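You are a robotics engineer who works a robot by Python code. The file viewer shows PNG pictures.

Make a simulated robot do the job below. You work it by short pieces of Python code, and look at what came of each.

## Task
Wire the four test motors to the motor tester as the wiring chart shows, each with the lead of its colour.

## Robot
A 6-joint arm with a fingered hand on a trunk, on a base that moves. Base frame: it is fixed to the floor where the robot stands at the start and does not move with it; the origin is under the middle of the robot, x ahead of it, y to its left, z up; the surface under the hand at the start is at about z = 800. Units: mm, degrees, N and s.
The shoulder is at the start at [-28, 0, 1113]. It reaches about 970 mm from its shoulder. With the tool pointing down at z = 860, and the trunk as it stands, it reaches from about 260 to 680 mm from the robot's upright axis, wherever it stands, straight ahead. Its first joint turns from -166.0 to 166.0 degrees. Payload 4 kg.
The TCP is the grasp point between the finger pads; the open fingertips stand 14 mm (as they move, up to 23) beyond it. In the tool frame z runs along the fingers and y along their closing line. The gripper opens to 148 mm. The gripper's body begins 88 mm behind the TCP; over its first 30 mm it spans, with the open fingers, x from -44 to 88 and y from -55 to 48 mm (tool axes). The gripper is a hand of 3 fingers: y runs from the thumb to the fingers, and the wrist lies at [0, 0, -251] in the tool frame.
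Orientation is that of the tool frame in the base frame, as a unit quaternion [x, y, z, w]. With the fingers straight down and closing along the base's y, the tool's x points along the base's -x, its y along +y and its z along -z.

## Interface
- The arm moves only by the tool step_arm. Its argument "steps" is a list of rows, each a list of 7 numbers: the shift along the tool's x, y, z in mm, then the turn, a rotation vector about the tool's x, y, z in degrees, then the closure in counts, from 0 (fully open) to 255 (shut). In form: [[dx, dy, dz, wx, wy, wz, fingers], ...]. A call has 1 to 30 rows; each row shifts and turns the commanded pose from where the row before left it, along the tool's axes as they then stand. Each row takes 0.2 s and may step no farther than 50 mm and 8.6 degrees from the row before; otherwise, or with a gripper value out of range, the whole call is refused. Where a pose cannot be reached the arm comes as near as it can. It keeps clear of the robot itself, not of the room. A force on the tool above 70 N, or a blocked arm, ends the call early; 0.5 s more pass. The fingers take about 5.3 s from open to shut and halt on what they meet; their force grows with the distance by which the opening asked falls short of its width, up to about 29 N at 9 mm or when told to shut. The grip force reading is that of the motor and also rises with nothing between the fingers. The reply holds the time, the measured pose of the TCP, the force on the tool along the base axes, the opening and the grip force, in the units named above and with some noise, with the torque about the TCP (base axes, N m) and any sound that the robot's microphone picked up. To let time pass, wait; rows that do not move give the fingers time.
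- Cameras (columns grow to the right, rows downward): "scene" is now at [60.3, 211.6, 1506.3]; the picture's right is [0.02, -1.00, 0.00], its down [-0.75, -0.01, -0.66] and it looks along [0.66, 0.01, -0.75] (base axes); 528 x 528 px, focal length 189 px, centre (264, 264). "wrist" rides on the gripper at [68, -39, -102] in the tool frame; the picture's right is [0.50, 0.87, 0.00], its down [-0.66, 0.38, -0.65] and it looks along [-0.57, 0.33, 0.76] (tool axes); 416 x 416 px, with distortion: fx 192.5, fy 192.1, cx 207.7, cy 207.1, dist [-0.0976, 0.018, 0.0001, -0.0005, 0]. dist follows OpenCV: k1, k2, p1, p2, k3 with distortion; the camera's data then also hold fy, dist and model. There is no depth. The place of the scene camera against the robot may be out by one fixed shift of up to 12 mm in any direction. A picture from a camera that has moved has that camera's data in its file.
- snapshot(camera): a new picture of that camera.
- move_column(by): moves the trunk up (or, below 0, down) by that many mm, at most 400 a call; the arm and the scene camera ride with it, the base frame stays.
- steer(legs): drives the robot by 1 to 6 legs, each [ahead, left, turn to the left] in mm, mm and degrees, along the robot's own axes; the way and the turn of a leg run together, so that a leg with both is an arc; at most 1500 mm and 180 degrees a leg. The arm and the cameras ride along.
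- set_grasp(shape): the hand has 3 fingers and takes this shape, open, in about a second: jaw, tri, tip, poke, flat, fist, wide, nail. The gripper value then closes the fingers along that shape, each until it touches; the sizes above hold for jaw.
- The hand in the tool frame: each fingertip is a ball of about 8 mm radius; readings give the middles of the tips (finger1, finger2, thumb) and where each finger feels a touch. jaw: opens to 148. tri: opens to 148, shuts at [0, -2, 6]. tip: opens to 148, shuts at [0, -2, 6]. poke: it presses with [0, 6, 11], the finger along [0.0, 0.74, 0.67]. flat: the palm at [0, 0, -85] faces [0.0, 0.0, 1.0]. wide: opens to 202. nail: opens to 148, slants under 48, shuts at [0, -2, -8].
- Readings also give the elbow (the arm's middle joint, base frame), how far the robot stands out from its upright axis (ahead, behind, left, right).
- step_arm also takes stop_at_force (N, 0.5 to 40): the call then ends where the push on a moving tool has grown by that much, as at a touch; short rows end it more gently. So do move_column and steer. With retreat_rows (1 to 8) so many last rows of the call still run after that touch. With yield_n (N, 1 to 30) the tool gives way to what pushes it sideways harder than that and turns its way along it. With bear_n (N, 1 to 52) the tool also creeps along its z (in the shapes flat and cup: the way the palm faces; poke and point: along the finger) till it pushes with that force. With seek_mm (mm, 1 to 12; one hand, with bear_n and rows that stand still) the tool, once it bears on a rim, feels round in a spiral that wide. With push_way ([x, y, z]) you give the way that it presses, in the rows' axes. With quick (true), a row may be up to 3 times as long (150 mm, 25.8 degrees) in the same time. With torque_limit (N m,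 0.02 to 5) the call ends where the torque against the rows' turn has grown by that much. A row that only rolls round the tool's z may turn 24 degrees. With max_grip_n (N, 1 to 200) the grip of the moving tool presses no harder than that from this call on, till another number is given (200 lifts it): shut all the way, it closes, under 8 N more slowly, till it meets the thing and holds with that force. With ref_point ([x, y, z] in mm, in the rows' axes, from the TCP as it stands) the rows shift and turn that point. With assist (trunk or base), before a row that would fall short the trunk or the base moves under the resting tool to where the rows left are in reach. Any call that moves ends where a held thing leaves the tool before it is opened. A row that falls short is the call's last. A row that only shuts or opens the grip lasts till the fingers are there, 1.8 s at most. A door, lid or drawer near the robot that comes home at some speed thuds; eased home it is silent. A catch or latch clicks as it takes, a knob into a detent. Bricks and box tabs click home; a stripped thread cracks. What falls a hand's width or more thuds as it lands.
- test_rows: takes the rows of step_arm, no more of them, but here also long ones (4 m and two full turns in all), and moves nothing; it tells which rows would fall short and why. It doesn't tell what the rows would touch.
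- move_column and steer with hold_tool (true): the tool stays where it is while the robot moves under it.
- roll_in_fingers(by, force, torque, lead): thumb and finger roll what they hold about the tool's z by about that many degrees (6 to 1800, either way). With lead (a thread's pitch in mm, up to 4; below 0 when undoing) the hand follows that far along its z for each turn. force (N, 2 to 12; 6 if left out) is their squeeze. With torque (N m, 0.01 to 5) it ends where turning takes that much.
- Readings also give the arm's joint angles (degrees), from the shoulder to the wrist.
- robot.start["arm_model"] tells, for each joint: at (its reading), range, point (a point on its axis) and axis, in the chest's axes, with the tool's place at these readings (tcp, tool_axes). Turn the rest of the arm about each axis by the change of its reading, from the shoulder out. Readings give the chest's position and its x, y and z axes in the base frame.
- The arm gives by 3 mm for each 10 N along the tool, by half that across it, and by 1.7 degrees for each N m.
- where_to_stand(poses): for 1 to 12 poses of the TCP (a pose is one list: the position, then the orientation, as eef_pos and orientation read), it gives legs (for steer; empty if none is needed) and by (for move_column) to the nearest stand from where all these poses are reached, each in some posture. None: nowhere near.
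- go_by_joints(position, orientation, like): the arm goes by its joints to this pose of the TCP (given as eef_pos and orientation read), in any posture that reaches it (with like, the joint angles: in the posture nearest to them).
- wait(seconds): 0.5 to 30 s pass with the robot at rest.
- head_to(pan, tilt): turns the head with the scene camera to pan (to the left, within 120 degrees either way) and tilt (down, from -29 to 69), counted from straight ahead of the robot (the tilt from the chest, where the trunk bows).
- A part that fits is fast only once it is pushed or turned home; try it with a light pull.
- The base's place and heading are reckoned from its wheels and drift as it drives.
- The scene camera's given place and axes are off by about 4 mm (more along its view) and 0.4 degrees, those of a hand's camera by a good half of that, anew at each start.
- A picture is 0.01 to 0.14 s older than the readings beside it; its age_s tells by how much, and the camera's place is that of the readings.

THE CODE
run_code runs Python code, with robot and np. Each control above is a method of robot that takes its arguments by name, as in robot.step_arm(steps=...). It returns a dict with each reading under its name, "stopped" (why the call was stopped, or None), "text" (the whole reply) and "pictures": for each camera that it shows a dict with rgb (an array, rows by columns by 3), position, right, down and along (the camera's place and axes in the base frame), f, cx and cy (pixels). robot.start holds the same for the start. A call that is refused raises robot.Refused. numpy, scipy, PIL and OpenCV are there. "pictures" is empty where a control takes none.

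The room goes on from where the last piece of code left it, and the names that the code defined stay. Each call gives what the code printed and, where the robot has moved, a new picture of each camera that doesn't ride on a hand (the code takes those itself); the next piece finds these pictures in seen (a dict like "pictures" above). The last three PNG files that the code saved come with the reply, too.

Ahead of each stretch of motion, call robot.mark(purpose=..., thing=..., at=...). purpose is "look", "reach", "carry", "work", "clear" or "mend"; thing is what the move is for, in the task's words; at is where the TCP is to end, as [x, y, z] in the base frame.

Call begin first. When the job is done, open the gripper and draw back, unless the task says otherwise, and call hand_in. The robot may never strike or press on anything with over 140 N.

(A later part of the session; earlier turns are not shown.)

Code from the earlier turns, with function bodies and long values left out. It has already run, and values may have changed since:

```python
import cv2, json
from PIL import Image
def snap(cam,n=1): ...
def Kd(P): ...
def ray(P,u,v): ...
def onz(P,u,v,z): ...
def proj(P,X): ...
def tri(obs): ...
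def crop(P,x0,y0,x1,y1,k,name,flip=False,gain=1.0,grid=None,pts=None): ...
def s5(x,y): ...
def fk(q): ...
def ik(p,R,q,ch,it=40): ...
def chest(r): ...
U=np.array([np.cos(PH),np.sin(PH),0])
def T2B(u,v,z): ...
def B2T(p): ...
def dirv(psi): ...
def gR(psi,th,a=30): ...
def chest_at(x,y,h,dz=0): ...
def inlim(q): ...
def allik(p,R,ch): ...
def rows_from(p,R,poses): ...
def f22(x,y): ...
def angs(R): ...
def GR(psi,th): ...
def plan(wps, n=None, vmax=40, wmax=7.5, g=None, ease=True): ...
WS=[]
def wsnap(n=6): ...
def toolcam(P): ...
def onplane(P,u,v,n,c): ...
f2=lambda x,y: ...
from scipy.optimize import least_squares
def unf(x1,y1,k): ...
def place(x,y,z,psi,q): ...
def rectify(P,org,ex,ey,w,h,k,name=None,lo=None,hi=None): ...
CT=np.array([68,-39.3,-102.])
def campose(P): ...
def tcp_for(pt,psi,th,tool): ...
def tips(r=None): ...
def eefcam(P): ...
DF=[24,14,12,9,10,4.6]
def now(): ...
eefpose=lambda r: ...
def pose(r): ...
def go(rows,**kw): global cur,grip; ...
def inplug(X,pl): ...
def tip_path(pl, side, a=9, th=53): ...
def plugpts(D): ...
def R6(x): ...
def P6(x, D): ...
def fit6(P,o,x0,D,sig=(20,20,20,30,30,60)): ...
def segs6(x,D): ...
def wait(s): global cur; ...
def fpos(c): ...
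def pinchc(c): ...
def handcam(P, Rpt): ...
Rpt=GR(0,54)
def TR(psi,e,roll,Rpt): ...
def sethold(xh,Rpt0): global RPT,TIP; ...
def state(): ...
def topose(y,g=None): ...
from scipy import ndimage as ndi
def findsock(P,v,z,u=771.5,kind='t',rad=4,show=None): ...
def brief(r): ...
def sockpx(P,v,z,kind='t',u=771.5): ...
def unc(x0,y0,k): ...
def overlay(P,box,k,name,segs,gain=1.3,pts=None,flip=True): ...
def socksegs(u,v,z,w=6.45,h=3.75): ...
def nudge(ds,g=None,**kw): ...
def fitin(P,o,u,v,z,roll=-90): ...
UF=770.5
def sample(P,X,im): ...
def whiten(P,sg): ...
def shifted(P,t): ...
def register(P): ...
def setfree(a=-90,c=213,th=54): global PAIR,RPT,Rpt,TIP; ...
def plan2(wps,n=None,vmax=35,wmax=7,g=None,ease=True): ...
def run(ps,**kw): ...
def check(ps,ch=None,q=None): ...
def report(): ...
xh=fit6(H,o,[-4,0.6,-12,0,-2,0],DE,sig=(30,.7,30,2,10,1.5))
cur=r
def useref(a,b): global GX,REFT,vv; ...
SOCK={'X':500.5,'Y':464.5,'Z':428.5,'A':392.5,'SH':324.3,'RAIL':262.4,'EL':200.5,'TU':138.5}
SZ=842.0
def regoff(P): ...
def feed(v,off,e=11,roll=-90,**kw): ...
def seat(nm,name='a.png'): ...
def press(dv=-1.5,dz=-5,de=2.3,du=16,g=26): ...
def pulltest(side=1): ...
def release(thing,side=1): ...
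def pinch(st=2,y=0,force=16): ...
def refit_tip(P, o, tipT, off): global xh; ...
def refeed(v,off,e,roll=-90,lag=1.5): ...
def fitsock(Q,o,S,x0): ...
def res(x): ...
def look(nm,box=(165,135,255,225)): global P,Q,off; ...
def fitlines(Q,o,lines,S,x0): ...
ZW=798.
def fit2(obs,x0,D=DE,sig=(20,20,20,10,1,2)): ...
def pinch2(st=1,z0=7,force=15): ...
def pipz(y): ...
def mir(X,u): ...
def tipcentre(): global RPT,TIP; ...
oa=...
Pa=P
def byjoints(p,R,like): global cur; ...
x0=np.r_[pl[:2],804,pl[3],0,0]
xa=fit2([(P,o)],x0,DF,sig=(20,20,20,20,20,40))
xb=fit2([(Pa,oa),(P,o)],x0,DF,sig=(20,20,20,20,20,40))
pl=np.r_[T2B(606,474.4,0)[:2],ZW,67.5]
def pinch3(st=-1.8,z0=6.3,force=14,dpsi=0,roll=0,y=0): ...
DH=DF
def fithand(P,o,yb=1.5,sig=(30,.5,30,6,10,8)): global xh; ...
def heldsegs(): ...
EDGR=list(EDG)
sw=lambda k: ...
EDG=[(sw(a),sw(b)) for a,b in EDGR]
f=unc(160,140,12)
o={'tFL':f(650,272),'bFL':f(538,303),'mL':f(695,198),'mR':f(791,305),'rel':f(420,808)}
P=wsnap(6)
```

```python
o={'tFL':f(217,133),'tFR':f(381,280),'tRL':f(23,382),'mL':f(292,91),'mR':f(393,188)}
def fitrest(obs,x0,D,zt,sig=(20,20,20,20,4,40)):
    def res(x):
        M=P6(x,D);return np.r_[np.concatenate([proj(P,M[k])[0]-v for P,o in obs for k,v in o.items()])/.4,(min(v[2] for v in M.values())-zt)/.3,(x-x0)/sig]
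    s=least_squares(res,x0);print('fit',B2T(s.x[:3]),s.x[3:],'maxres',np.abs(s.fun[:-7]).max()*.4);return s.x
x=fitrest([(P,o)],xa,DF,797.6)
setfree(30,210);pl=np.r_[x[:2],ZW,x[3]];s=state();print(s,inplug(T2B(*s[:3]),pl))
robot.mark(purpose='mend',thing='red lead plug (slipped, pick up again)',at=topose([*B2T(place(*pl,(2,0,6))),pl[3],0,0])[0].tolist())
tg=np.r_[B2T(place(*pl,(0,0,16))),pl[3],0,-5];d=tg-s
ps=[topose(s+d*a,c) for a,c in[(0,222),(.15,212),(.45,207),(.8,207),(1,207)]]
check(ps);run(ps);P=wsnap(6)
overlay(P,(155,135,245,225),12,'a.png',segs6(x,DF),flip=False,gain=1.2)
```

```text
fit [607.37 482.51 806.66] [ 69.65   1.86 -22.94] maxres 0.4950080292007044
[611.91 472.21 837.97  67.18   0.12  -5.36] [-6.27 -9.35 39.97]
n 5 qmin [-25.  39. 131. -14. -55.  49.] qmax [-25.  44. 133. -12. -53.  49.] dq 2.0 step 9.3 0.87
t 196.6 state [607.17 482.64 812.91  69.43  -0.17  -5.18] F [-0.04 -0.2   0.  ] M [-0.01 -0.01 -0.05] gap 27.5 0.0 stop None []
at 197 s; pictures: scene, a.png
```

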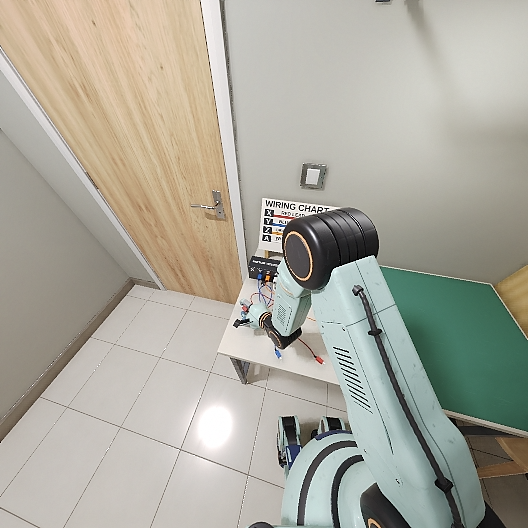

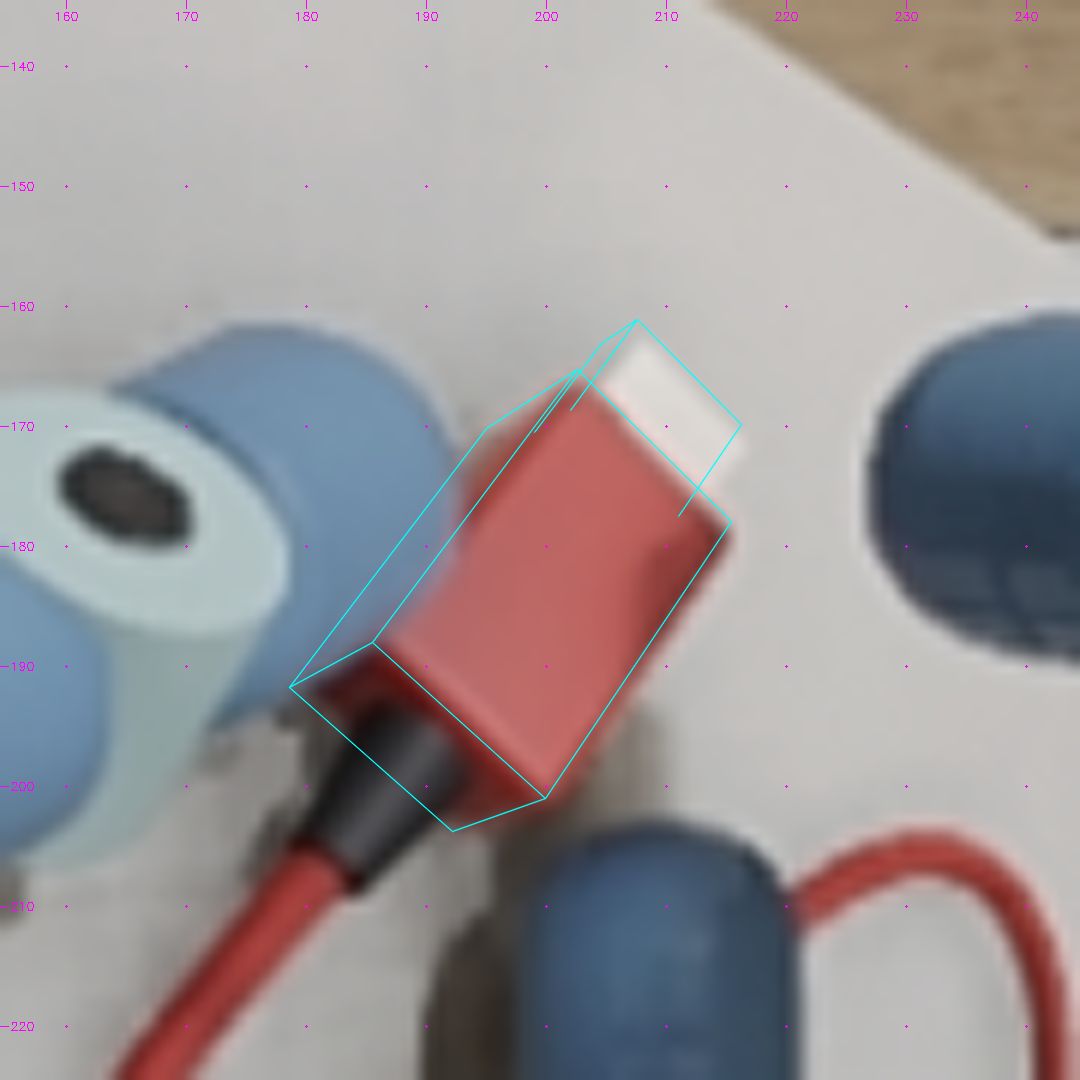

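```python
r=pinch3(2.2,6.8,12,0,-7,-.7)
P=wsnap(6)
overlay(P,(160,140,250,230),12,'a.png',[],flip=False,gain=1.2)
```

```text
n 6 qmin [-26.  45. 130. -12. -56.  46.] qmax [-26.  45. 130. -12. -55.  47.] dq 1.0 step 4.7 1.11
t 198.4 state [608.42 483.26 804.45  69.6    0.07  -6.78] F [ 0.08 -0.05  1.93] M [ 0.03  0.06 -0.01] gap 20.8 7.6 stop None []
tips [[10.1, 1.5, 25.4], [2.5, -15.3, 11.4], [2.3, 11.4, 9.0]] F [-0.2 -0.3  1.9]
  touch 1 [ 2.2 -9.6 10.9] rel [-0.3  5.6 -0.5]
  touch 2 [3.7 7.  6.3] rel [ 1.4 -4.4 -2.7]
[[8.6, 5.3, 1.8], [-13.9, 9.6, 5.0], [0.0, -13.3, 4.4]]
at 198 s; pictures: scene, a.png
```

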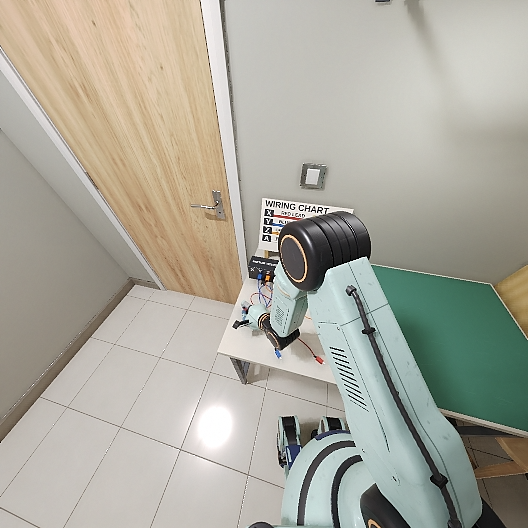

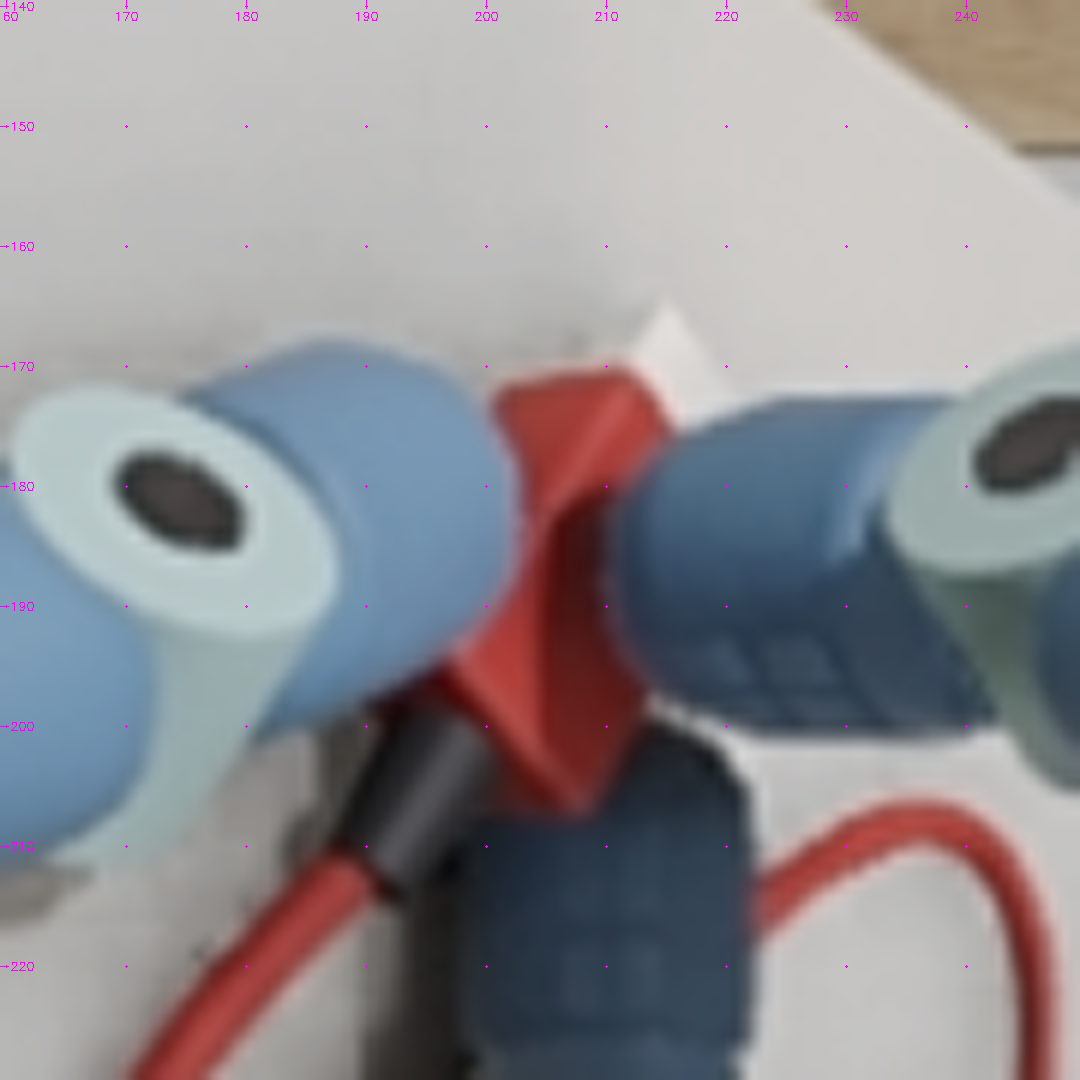

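```python
f=unc(160,140,12)
o={'tFL':f(624,362),'bFL':f(497,384),'mL':f(667,298),'rel':f(340,870),'tRL':f(452,662),'tRR':f(582,820)}
fithand(P,o);s=state();print(s)
ps=plan2([s+[1,0,14,0,0,0],[655,512,868,50,2,-5],[722,504,866,19,2,0],[UF-9,SOCK['X']+.5,SZ+1.5,12,0,0]],g=255,vmax=25,wmax=6)
check(ps)
robot.mark(purpose='carry',thing='red lead plug to tester socket X',at=topose([UF+9,SOCK['X'],SZ,12,0,0])[0].tolist())
run(ps,max_grip_n=10)
P=wsnap(6);S=np.array([UF,SOCK['X'],SZ])
overlay(P,(165,135,255,225),12,'a.png',heldsegs()+socksegs(*S),flip=False)
overlay(P,(0,0,416,416),2.5,'b.png',[],flip=False,gain=1.1)
print(cur['fingertips'],cur.get('touch'))
```

```text
fit [-4.87 -0.66 -8.67  0.34  4.93 -0.06] sd [0.42 0.44 0.68 0.6  0.72 1.4 ] maxres 0.9138154475743931
tips [[7.4, -0.3, 7.1], [-0.2, -15.3, -8.8], [-0.3, 11.5, -8.0]] touch [None, [-0.5, -9.6, -8.6], [1.0, 7.5, -11.2]]
[624.58 507.95 804.88  69.35   5.01  -6.86]
n 14 qmin [-41.  38. 102. -12. -55.  34.] qmax [-26.  50. 132.  66. -50.  48.] dq 8.0 step 22.5 5.61
t 201.7 state [763.54 501.58 842.62  12.51   0.23   0.08] F [ 0.54  0.6  -0.9 ] M [ 0.01 -0.01 -0.01] gap 18.1 4.4 stop None []
[[9.2, 4.3, 2.5], [-14.8, 8.0, 5.0], [0.0, -15.8, 5.2]] [None, [-10.8, 2.8, 5.6], [-3.4, -8.5, 5.4]]
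at 202 s; pictures: scene, a.png, b.png
```

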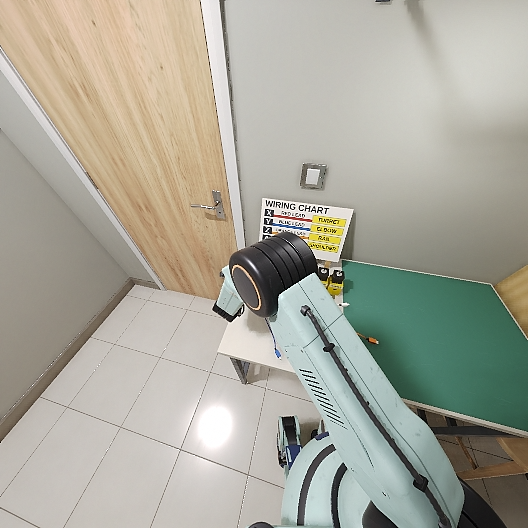

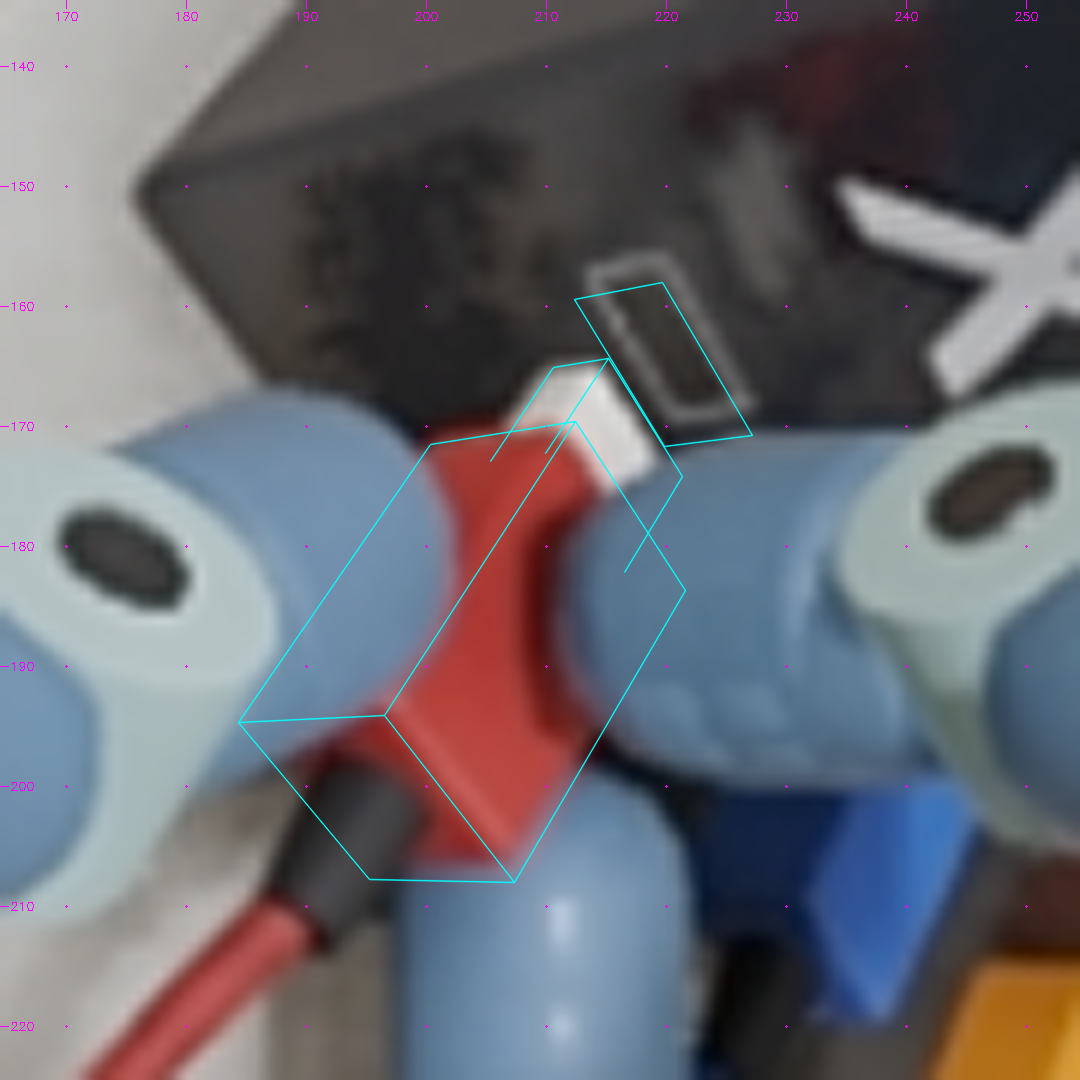

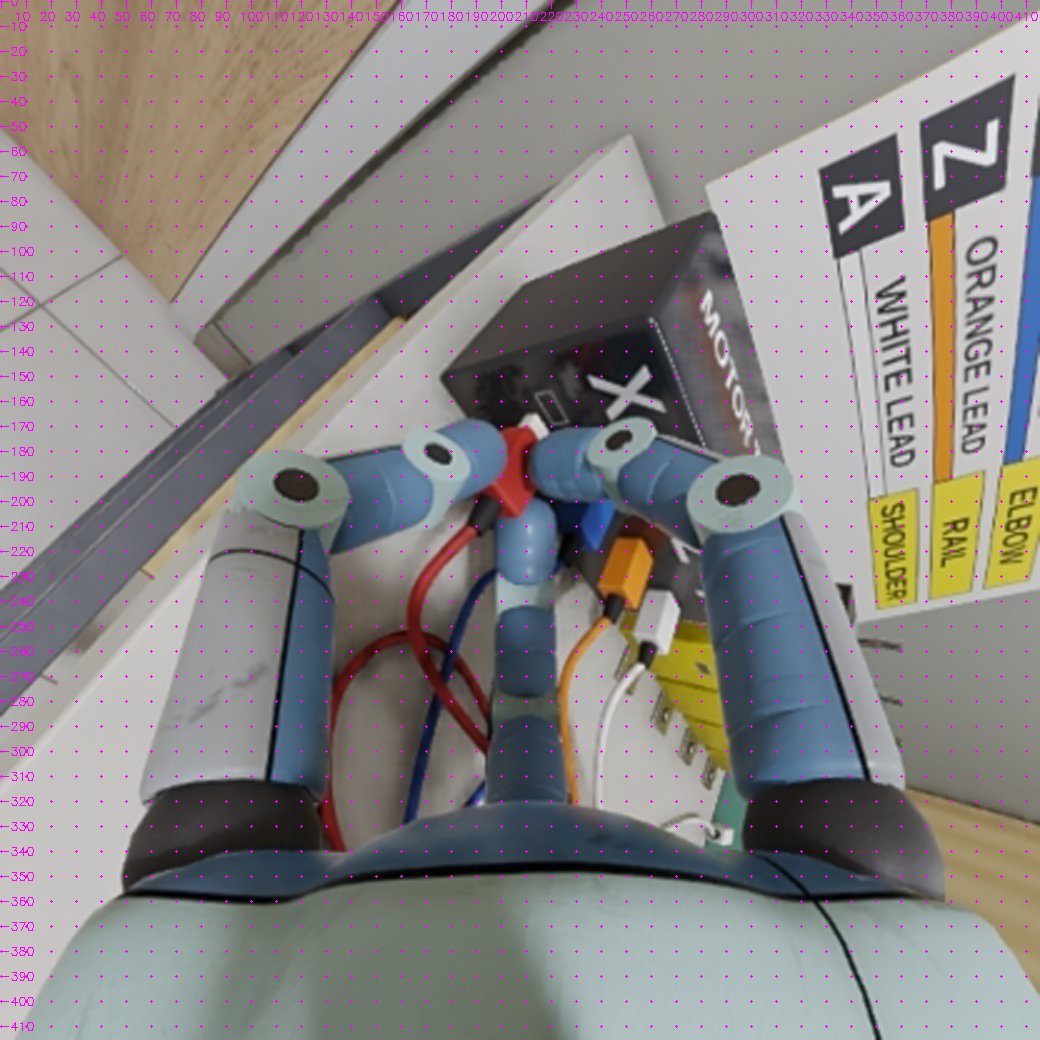

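```python
f=unc(165,135,12)
o={'mL':f(598,363),'nL':f(543,366),'tFL':f(560,420),'bFL':f(418,432),'tRL':f(392,706),'tRR':f(507,868),'rel':f(290,920)}
fithand(P,o);print(state())
v_,z_,c_=findsock(P,SOCK['X'],SZ,UF);print(v_,z_,c_)
useref(484,513);Q=register(P);print(findsock(Q,SOCK['X'],SZ,UF))
def mirpt(P,a,b,u):
    # a point from its picture a and its reflection b in the plane u
    A=np.zeros((3,3));B=np.zeros(3);c=P['position'];r1=ray(P,*a);r2=ray(P,*b)
    for c_,r_ in((c,r1),(mir(c,u),r2-2*(r2@U)*U)):
        M=np.eye(3)-np.outer(r_,r_);A+=M;B+=M@c_
    X=np.linalg.solve(A,B);return B2T(X),proj(P,X)[0]-a
print('mirror mL',mirpt(P,f(598,363),f(715,185),UF),'tFL',mirpt(P,f(560,420),f(790,85),UF))
p,R=pose(cur);M=P6(xh,DH);print('fit mL',B2T(p+R@Rpt.T@M['mL']),'tFL',B2T(p+R@Rpt.T@M['tFL']))
hs=heldsegs()
overlay(P,(195,125,255,185),17,'a.png',hs+socksegs(UF,v_,z_)+[(mir(a,UF),mir(b,UF)) for a,b in hs],flip=False,gain=1.8)
```

```text
fit [-5.01  0.5  -8.17 -1.19  7.8   3.05] sd [0.42 0.44 0.68 0.52 0.61 1.3 ] maxres 0.9433350005952548
tips [[8.0, 0.9, 6.7], [-1.1, -14.3, -10.1], [-0.4, 13.7, -9.4]] touch [None, [-0.1, -7.8, -9.7], [0.1, 5.7, -9.0]]
[763.31 501.88 841.46  11.01   3.09   3.3 ]
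502.75 843.75 0.53281665
reg [-20.73  11.03  12.25] rms 0.234
(np.float64(502.75), np.float64(844.25), np.float32(0.30054298))
mirror mL (array([761.41, 507.79, 845.97]), array([-0.11, -0.08])) tFL (array([753.33, 509.52, 848.92]), array([0.08, 0.06]))
fit mL [763.53 506.73 844.04] tFL [754.78 508.67 848.33]
at 202 s; pictures: a.png
```

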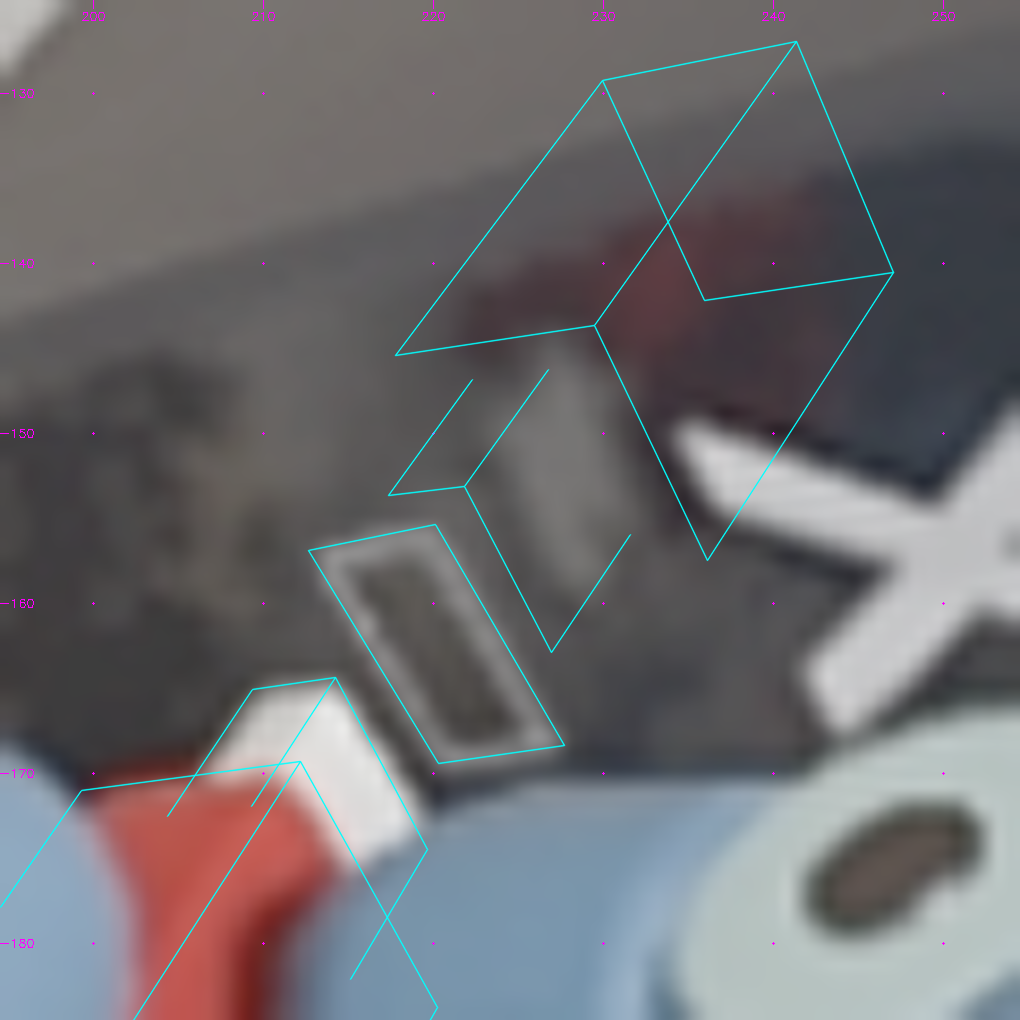

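```python
useref(448,513)
r=nudge([(3,.1,.6,.5,-1.3,-1.3),(6.5,.1,.9,1,-2,-2),(8.5,.1,.9,1,-2,-2),(10.5,.1,.9,1,-2,-2),(12,.1,.9,1,-2,-2),(13.3,.1,.9,1,-2,-2)],stop_at_force=2.5)
def look2(nm,kind='t',box=(170,140,260,230),g=1.3):
    global P
    P=wsnap(6);overlay(P,box,12,'a.png',heldsegs()[:9]+socksegs(*SR),flip=False,gain=g)
    print('tips',[(B2T(t)-SR).round(1).tolist() for t in tips()],cur['fingertips'],cur.get('touch'))
SR=np.array([UF,v_,z_]);look2('X')
```

```text
t 203.6 state [772.35 502.38 842.7   11.72   1.25   1.37] F [-2.33 -1.34  0.7 ] M [-0.02  0.01 -0.05] gap 16.7 6.4 stop stopped in row 6: the force on the tool changed by as much as was asked; the commanded pose now lies on the row's line, as far along as the tool got []
tips [[-21.7, -0.1, 13.8], [-25.9, -15.2, 0.1], [-26.9, 11.1, -0.6]] [[6.4, 3.7, 2.0], [-13.5, 9.1, 5.1], [-0.5, -13.8, 4.6]] [None, [-9.5, 3.6, 6.2], [-2.8, -9.0, 4.5]]
at 204 s; pictures: scene, a.png
```

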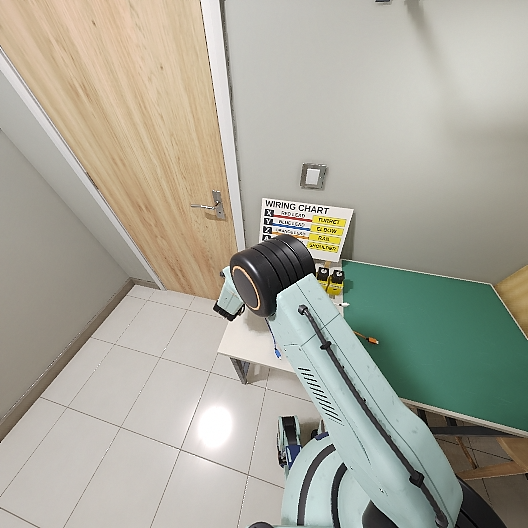

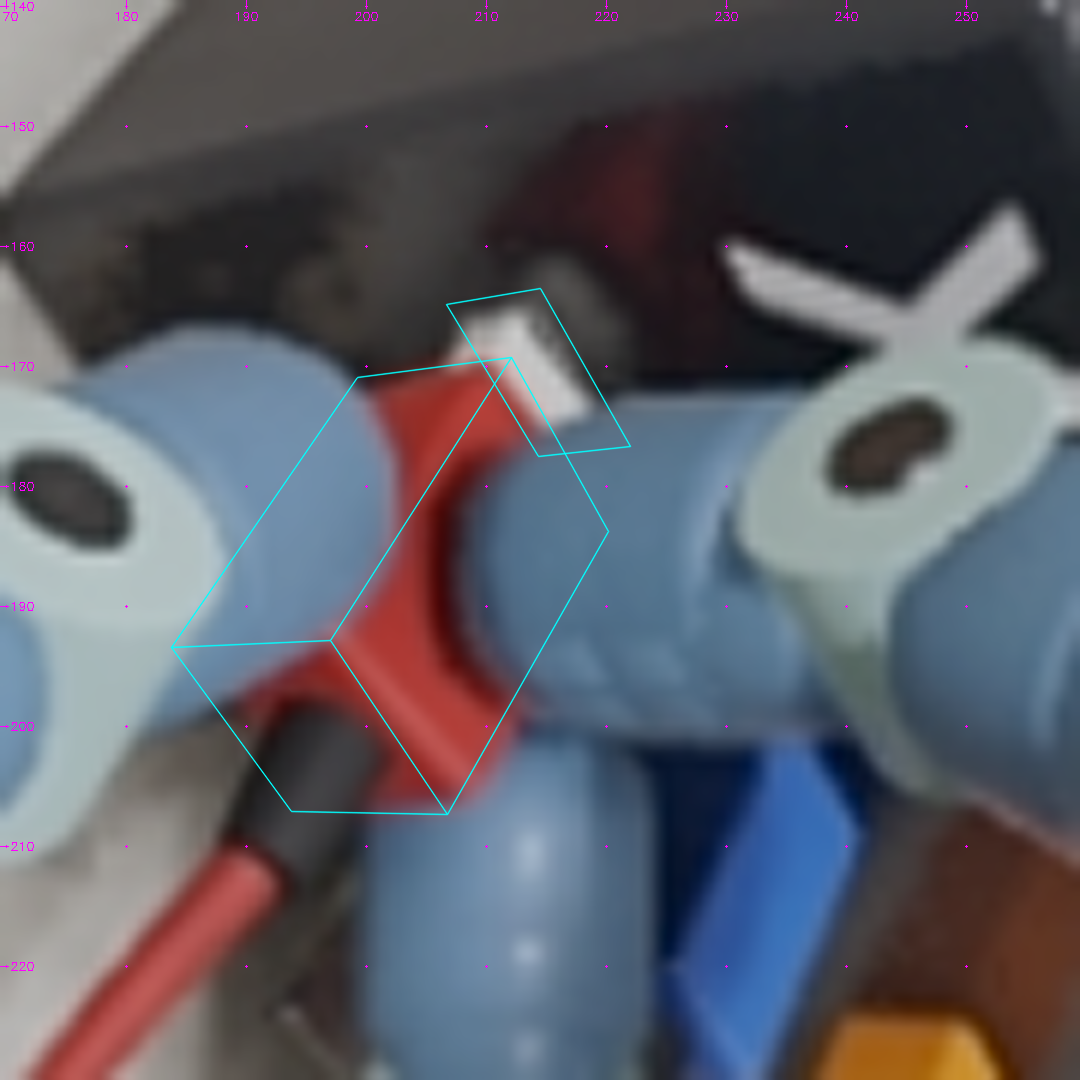

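```python
ims=[]
for W in WS[-2:]:
    crop(W,198,148,238,188,14,'t.png',gain=1.5,grid=10);ims.append(np.array(Image.open('t.png')))
    a=W['rgb'][155:182,200:227].astype(float);a=np.clip((a-30)*1.3,0,255).astype(np.uint8);ims.append(cv2.resize(a,(560,560),interpolation=cv2.INTER_NEAREST))
Image.fromarray(np.vstack([np.hstack(ims[:2]),np.hstack(ims[2:])])).save('t.png')
def relreg(P0,P1,v0,v1,z0,z1,u=UF,ch=None):
    # camera shift of P1 that makes the face patch match P0
    vs,zs=np.meshgrid(np.arange(v0,v1,.4),np.arange(z0,z1,.4));X=np.array([T2B(u,a,b) for a,b in zip(vs.ravel(),zs.ravel())])
    def smp(P,t):
        Q=dict(P);Q['position']=P['position']+T2B(*t);uv=proj(Q,X);im=P['rgb'].astype(float).mean(2) if ch is None else P['rgb'][...,ch].astype(float)
        return ndi.map_coordinates(im,[uv[:,1],uv[:,0]],order=1).reshape(vs.shape)
    t=np.zeros(3);A=smp(P0,t)
    for sg in(5,2.5,1.2):
        ref=ndi.gaussian_filter(A,sg);ref=(ref-ref.mean())/ref.std()
        def res(q):
            a=ndi.gaussian_filter(smp(P1,q-100),sg);a=(a-a.mean())/a.std();return np.r_[(a-ref).ravel()/np.sqrt(a.size)*30,(q-100)/1.5]
        s=least_squares(res,t+100,diff_step=1e-3);t=s.x-100
    print('relreg',t,'rms',np.linalg.norm(s.fun[:-3])/30);return t
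t=relreg(WS[-2],WS[-1],492,511,853,876)
Q=dict(P);Q['position']=P['position']+T2B(*t)
overlay(Q,(195,150,235,190),24,'a.png',socksegs(*SR),flip=False,gain=1.3)
```

```text
relreg [ 1.02  0.26 -0.19] rms 0.9158630871703627
at 204 s; pictures: t.png, a.png
```

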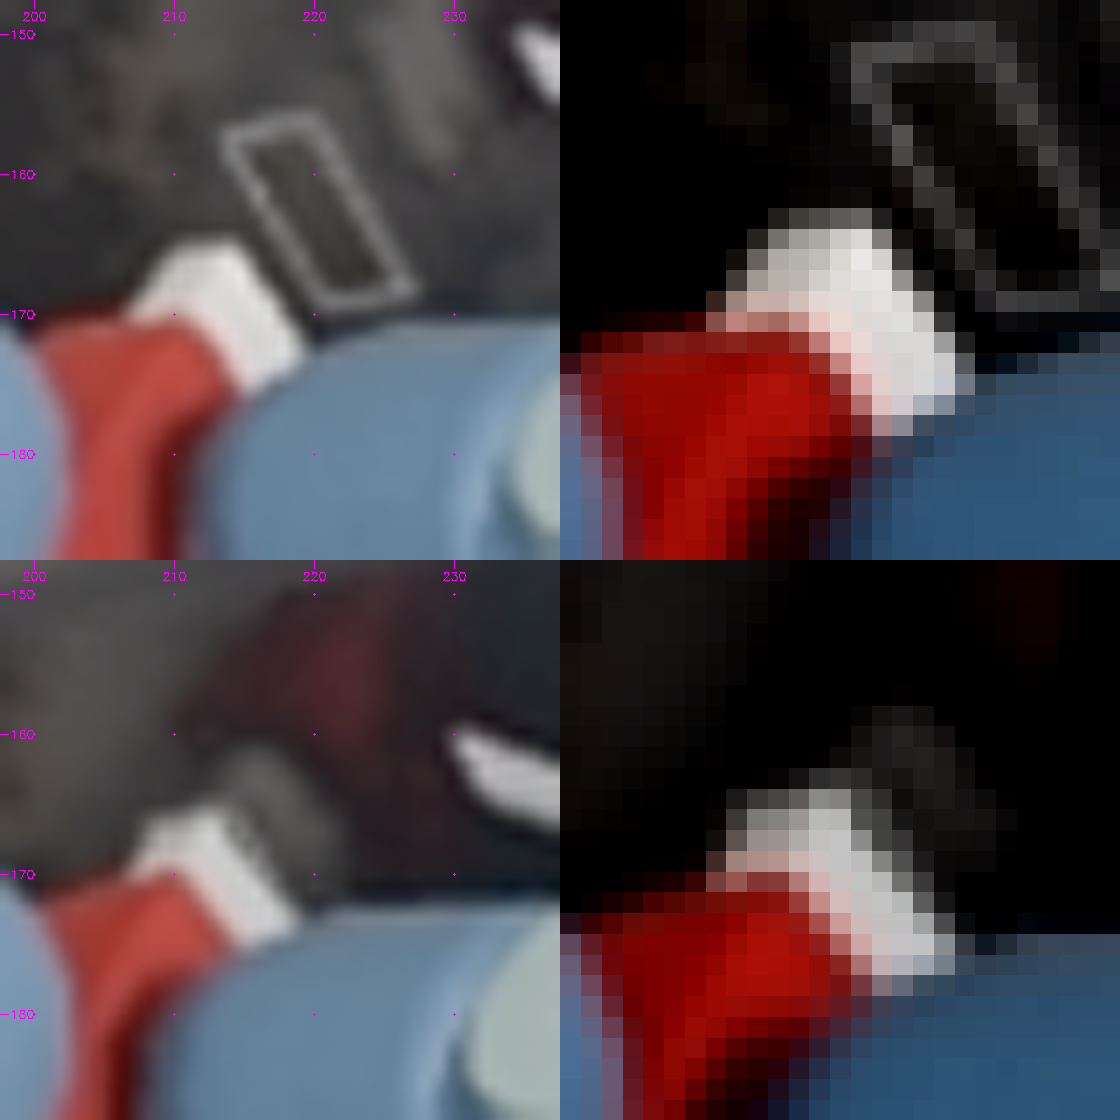

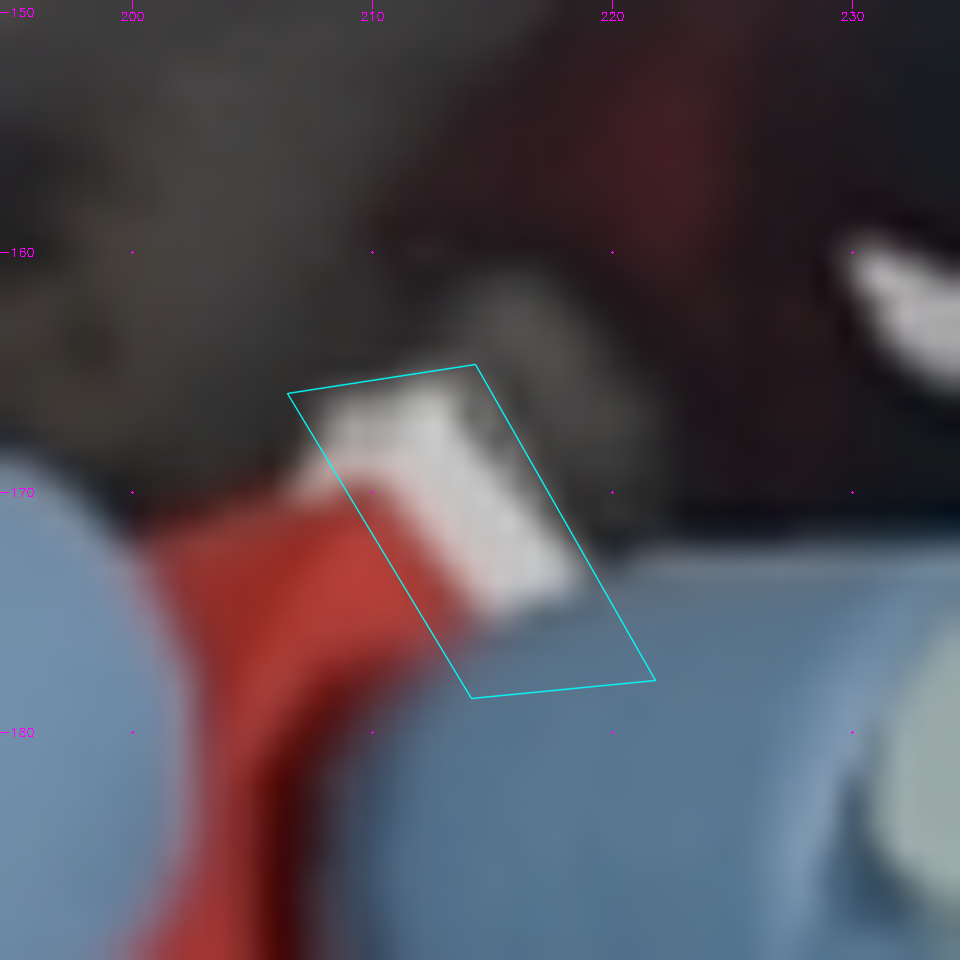

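```python
robot.mark(purpose='work',thing='red lead plug into tester socket X',at=(pose(cur)[0]+T2B(10,0,0)).tolist())
r=nudge([(.7,0,0),(1.5,0,0),(2.5,0,0),(3.5,0,0),(4.5,0,0)],max_grip_n=26);look2('X')
```

```text
t 204.9 state [774.71 502.39 844.18  11.87   1.16   1.28] F [-6.31 -0.81  2.5 ] M [-0.02  0.06 -0.03] gap 16.4 26.3 stop None []
tips [[-24.6, 0.1, 12.3], [-23.0, -14.8, 2.3], [-24.5, 8.9, 1.6]] [[2.2, 0.8, -1.1], [-12.5, 9.1, 5.2], [-1.0, -11.6, 4.2]] [[-3.2, 2.6, 7.9], [-9.5, 4.9, 4.9], [-1.6, -8.8, 4.1]]
at 205 s; pictures: scene, a.png
```

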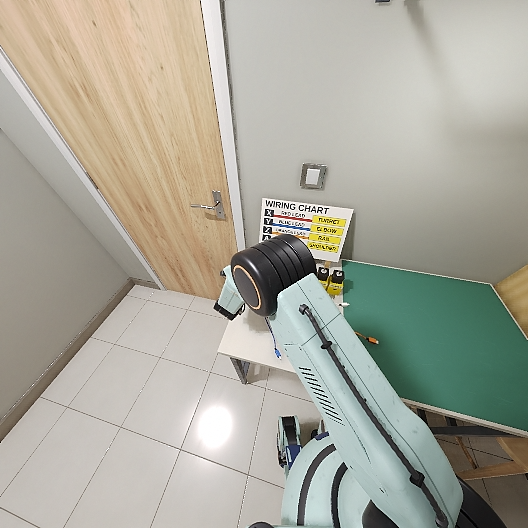

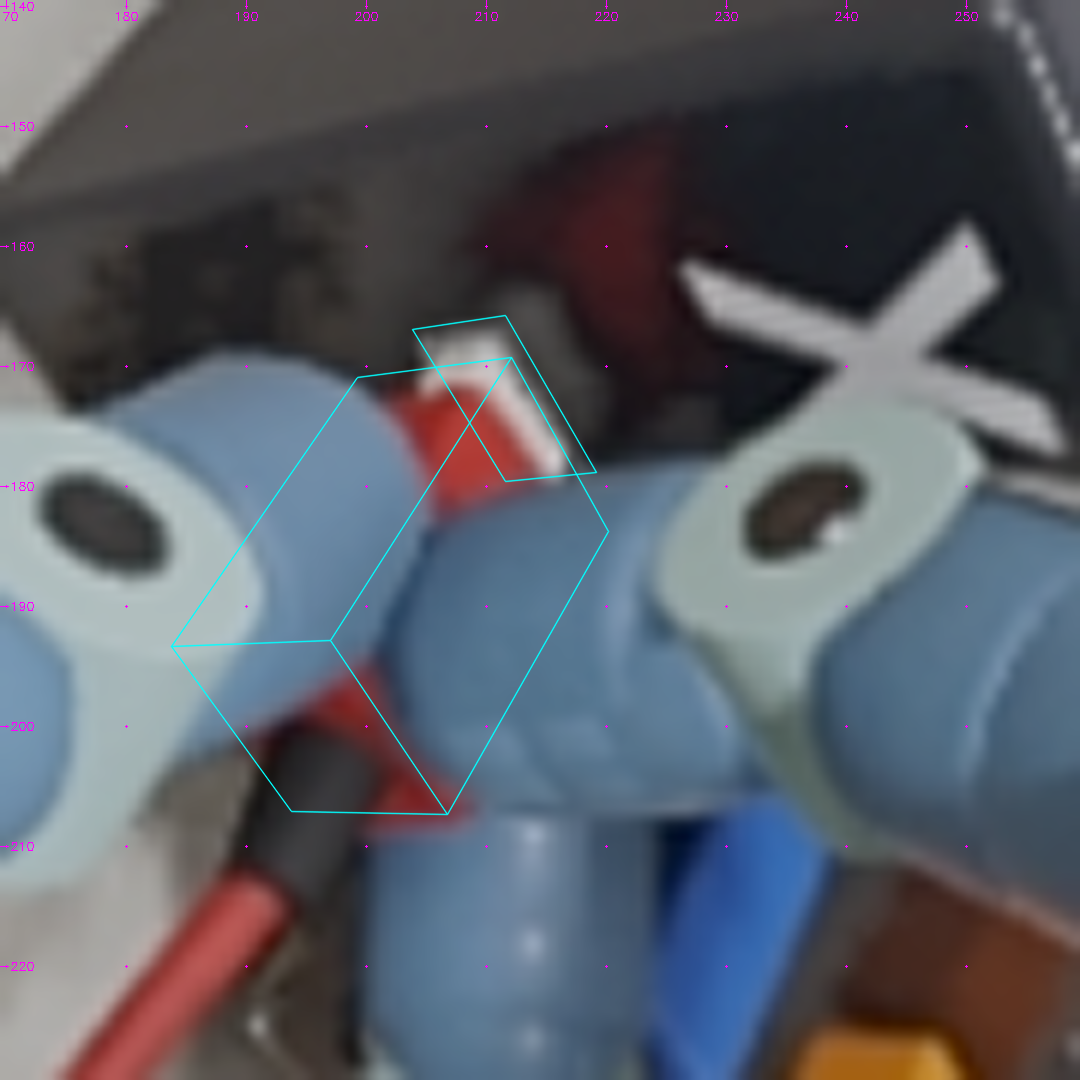

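```python
r=nudge([(1,.6,-1.2),(3.5,1,-1.8),(7,1.2,-1.8),(10.5,1.2,-1.8),(12.5,1.2,-1.8),(12.5,1.2,-1.8),(12.5,1.2,-1.8)],max_grip_n=29);look2('X')
```

```text
t 206.7 state [782.73 504.33 843.1   11.63   0.91   1.11] F [-18.91  -1.18   5.25] M [ 0.02  0.09 -0.31] gap 16.8 29.0 stop None []
tips [[-18.7, 0.5, 9.9], [-15.3, -11.8, 3.7], [-16.5, 10.9, 0.4]] [[-0.5, 1.1, -2.3], [-10.2, 9.5, 3.7], [-1.0, -11.6, 4.2]] [[-1.2, -1.9, 5.8], [-11.5, 8.1, 4.3], [-2.0, -7.8, 3.4]]
at 207 s; pictures: scene, a.png
```

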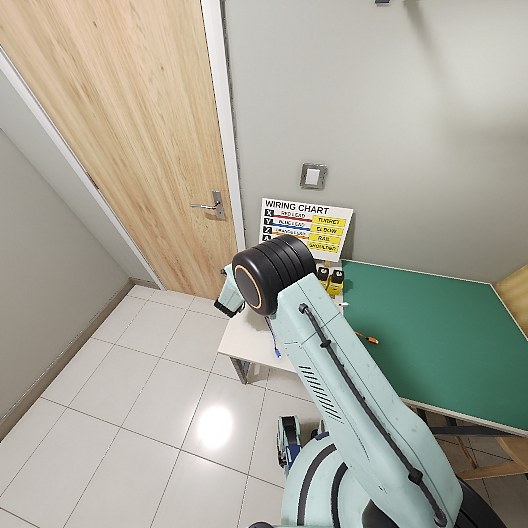

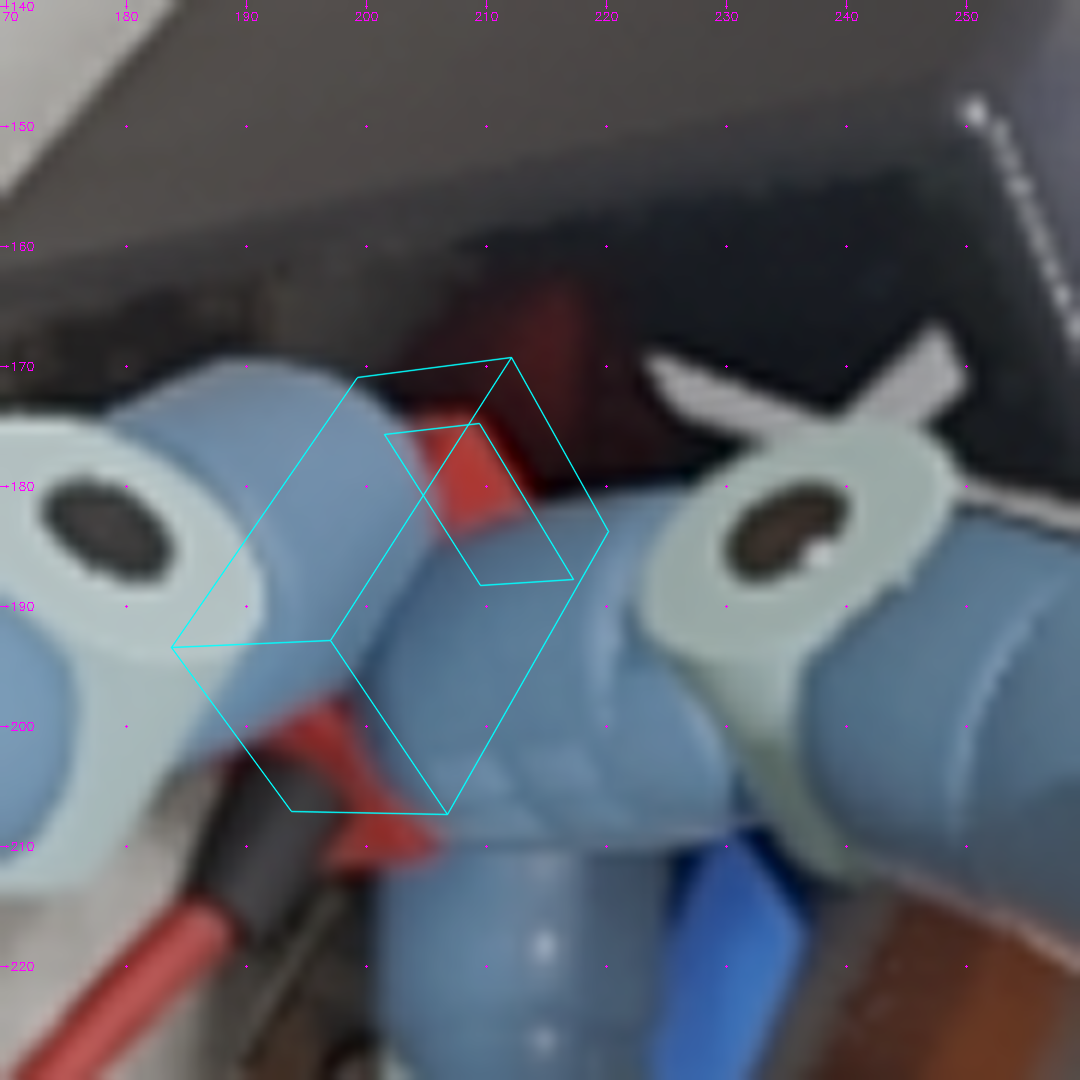

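```python
print(cur['text'])
ims=[]
for W,name in((WS[-1],'a.png'),):
    # align by the tips of the letter X
    pass
Pref=WS[-4];fa=unc(165,135,12);fb=unc(170,140,12)
X1=onplane(Pref,*fa(836,178),U,UF)
X2=onplane(P,*fb(645,352),U,UF);print(B2T(X1),B2T(X2))
Q=dict(P);Q['position']=P['position']+X1-X2
overlay(Q,(180,160,240,220),17,'a.png',segs6([*T2B(UF-24,*SR[1:]),12,0,0],DF)[:9]+socksegs(*SR),flip=False,gain=1.7)
overlay(Q,(150,130,300,280),7,'b.png',[],flip=False,gain=1.2)
```

```text
time_s: 206.7
eef_pos: [631.0, 648.4, 854.6]
orientation: [0.8, 0.323, 0.497, 0.093]
force: [-17.9, -4.5, 3.4]
mean force: [-18.25, -5.09, 5.25]
moment: [0.0, 0.09, -0.31]
finger_gap: 16.8
finger_force: 29.0
shape: jaw
fingertips: [[-0.5, 1.1, -2.3], [-10.2, 9.5, 3.7], [-1.0, -11.6, 4.2]]
touch: [[-1.2, -1.9, 5.8], [-11.5, 8.1, 4.3], [-2.0, -7.8, 3.4]]
joint angles: [-38.2, 51.8, 0.0, 98.3, 64.9, -52.2, 30.4]
elbow: [358.3, 438.9, 1276.2]
joints allow a turn about the tool's z of: [140.0, -200.0]
trunk travel left (down, up): [-264.0, 53.0]
robot x, y, heading: [218.1, 156.3, 24.7]
stands out: [595.0, 287.0, 388.0, 260.0]
chest position: [164.3, 135.2, 1115.4]
chest axes: [[0.9017, 0.4085, -0.1414], [-0.4127, 0.9109, -0.0002], [0.1288, 0.0585, 0.9899]]
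head pan, tilt: [1.1, 48.3]
[770.5  511.59 861.6 ] [770.5  512.69 861.31]
at 207 s; pictures: a.png, b.png
```

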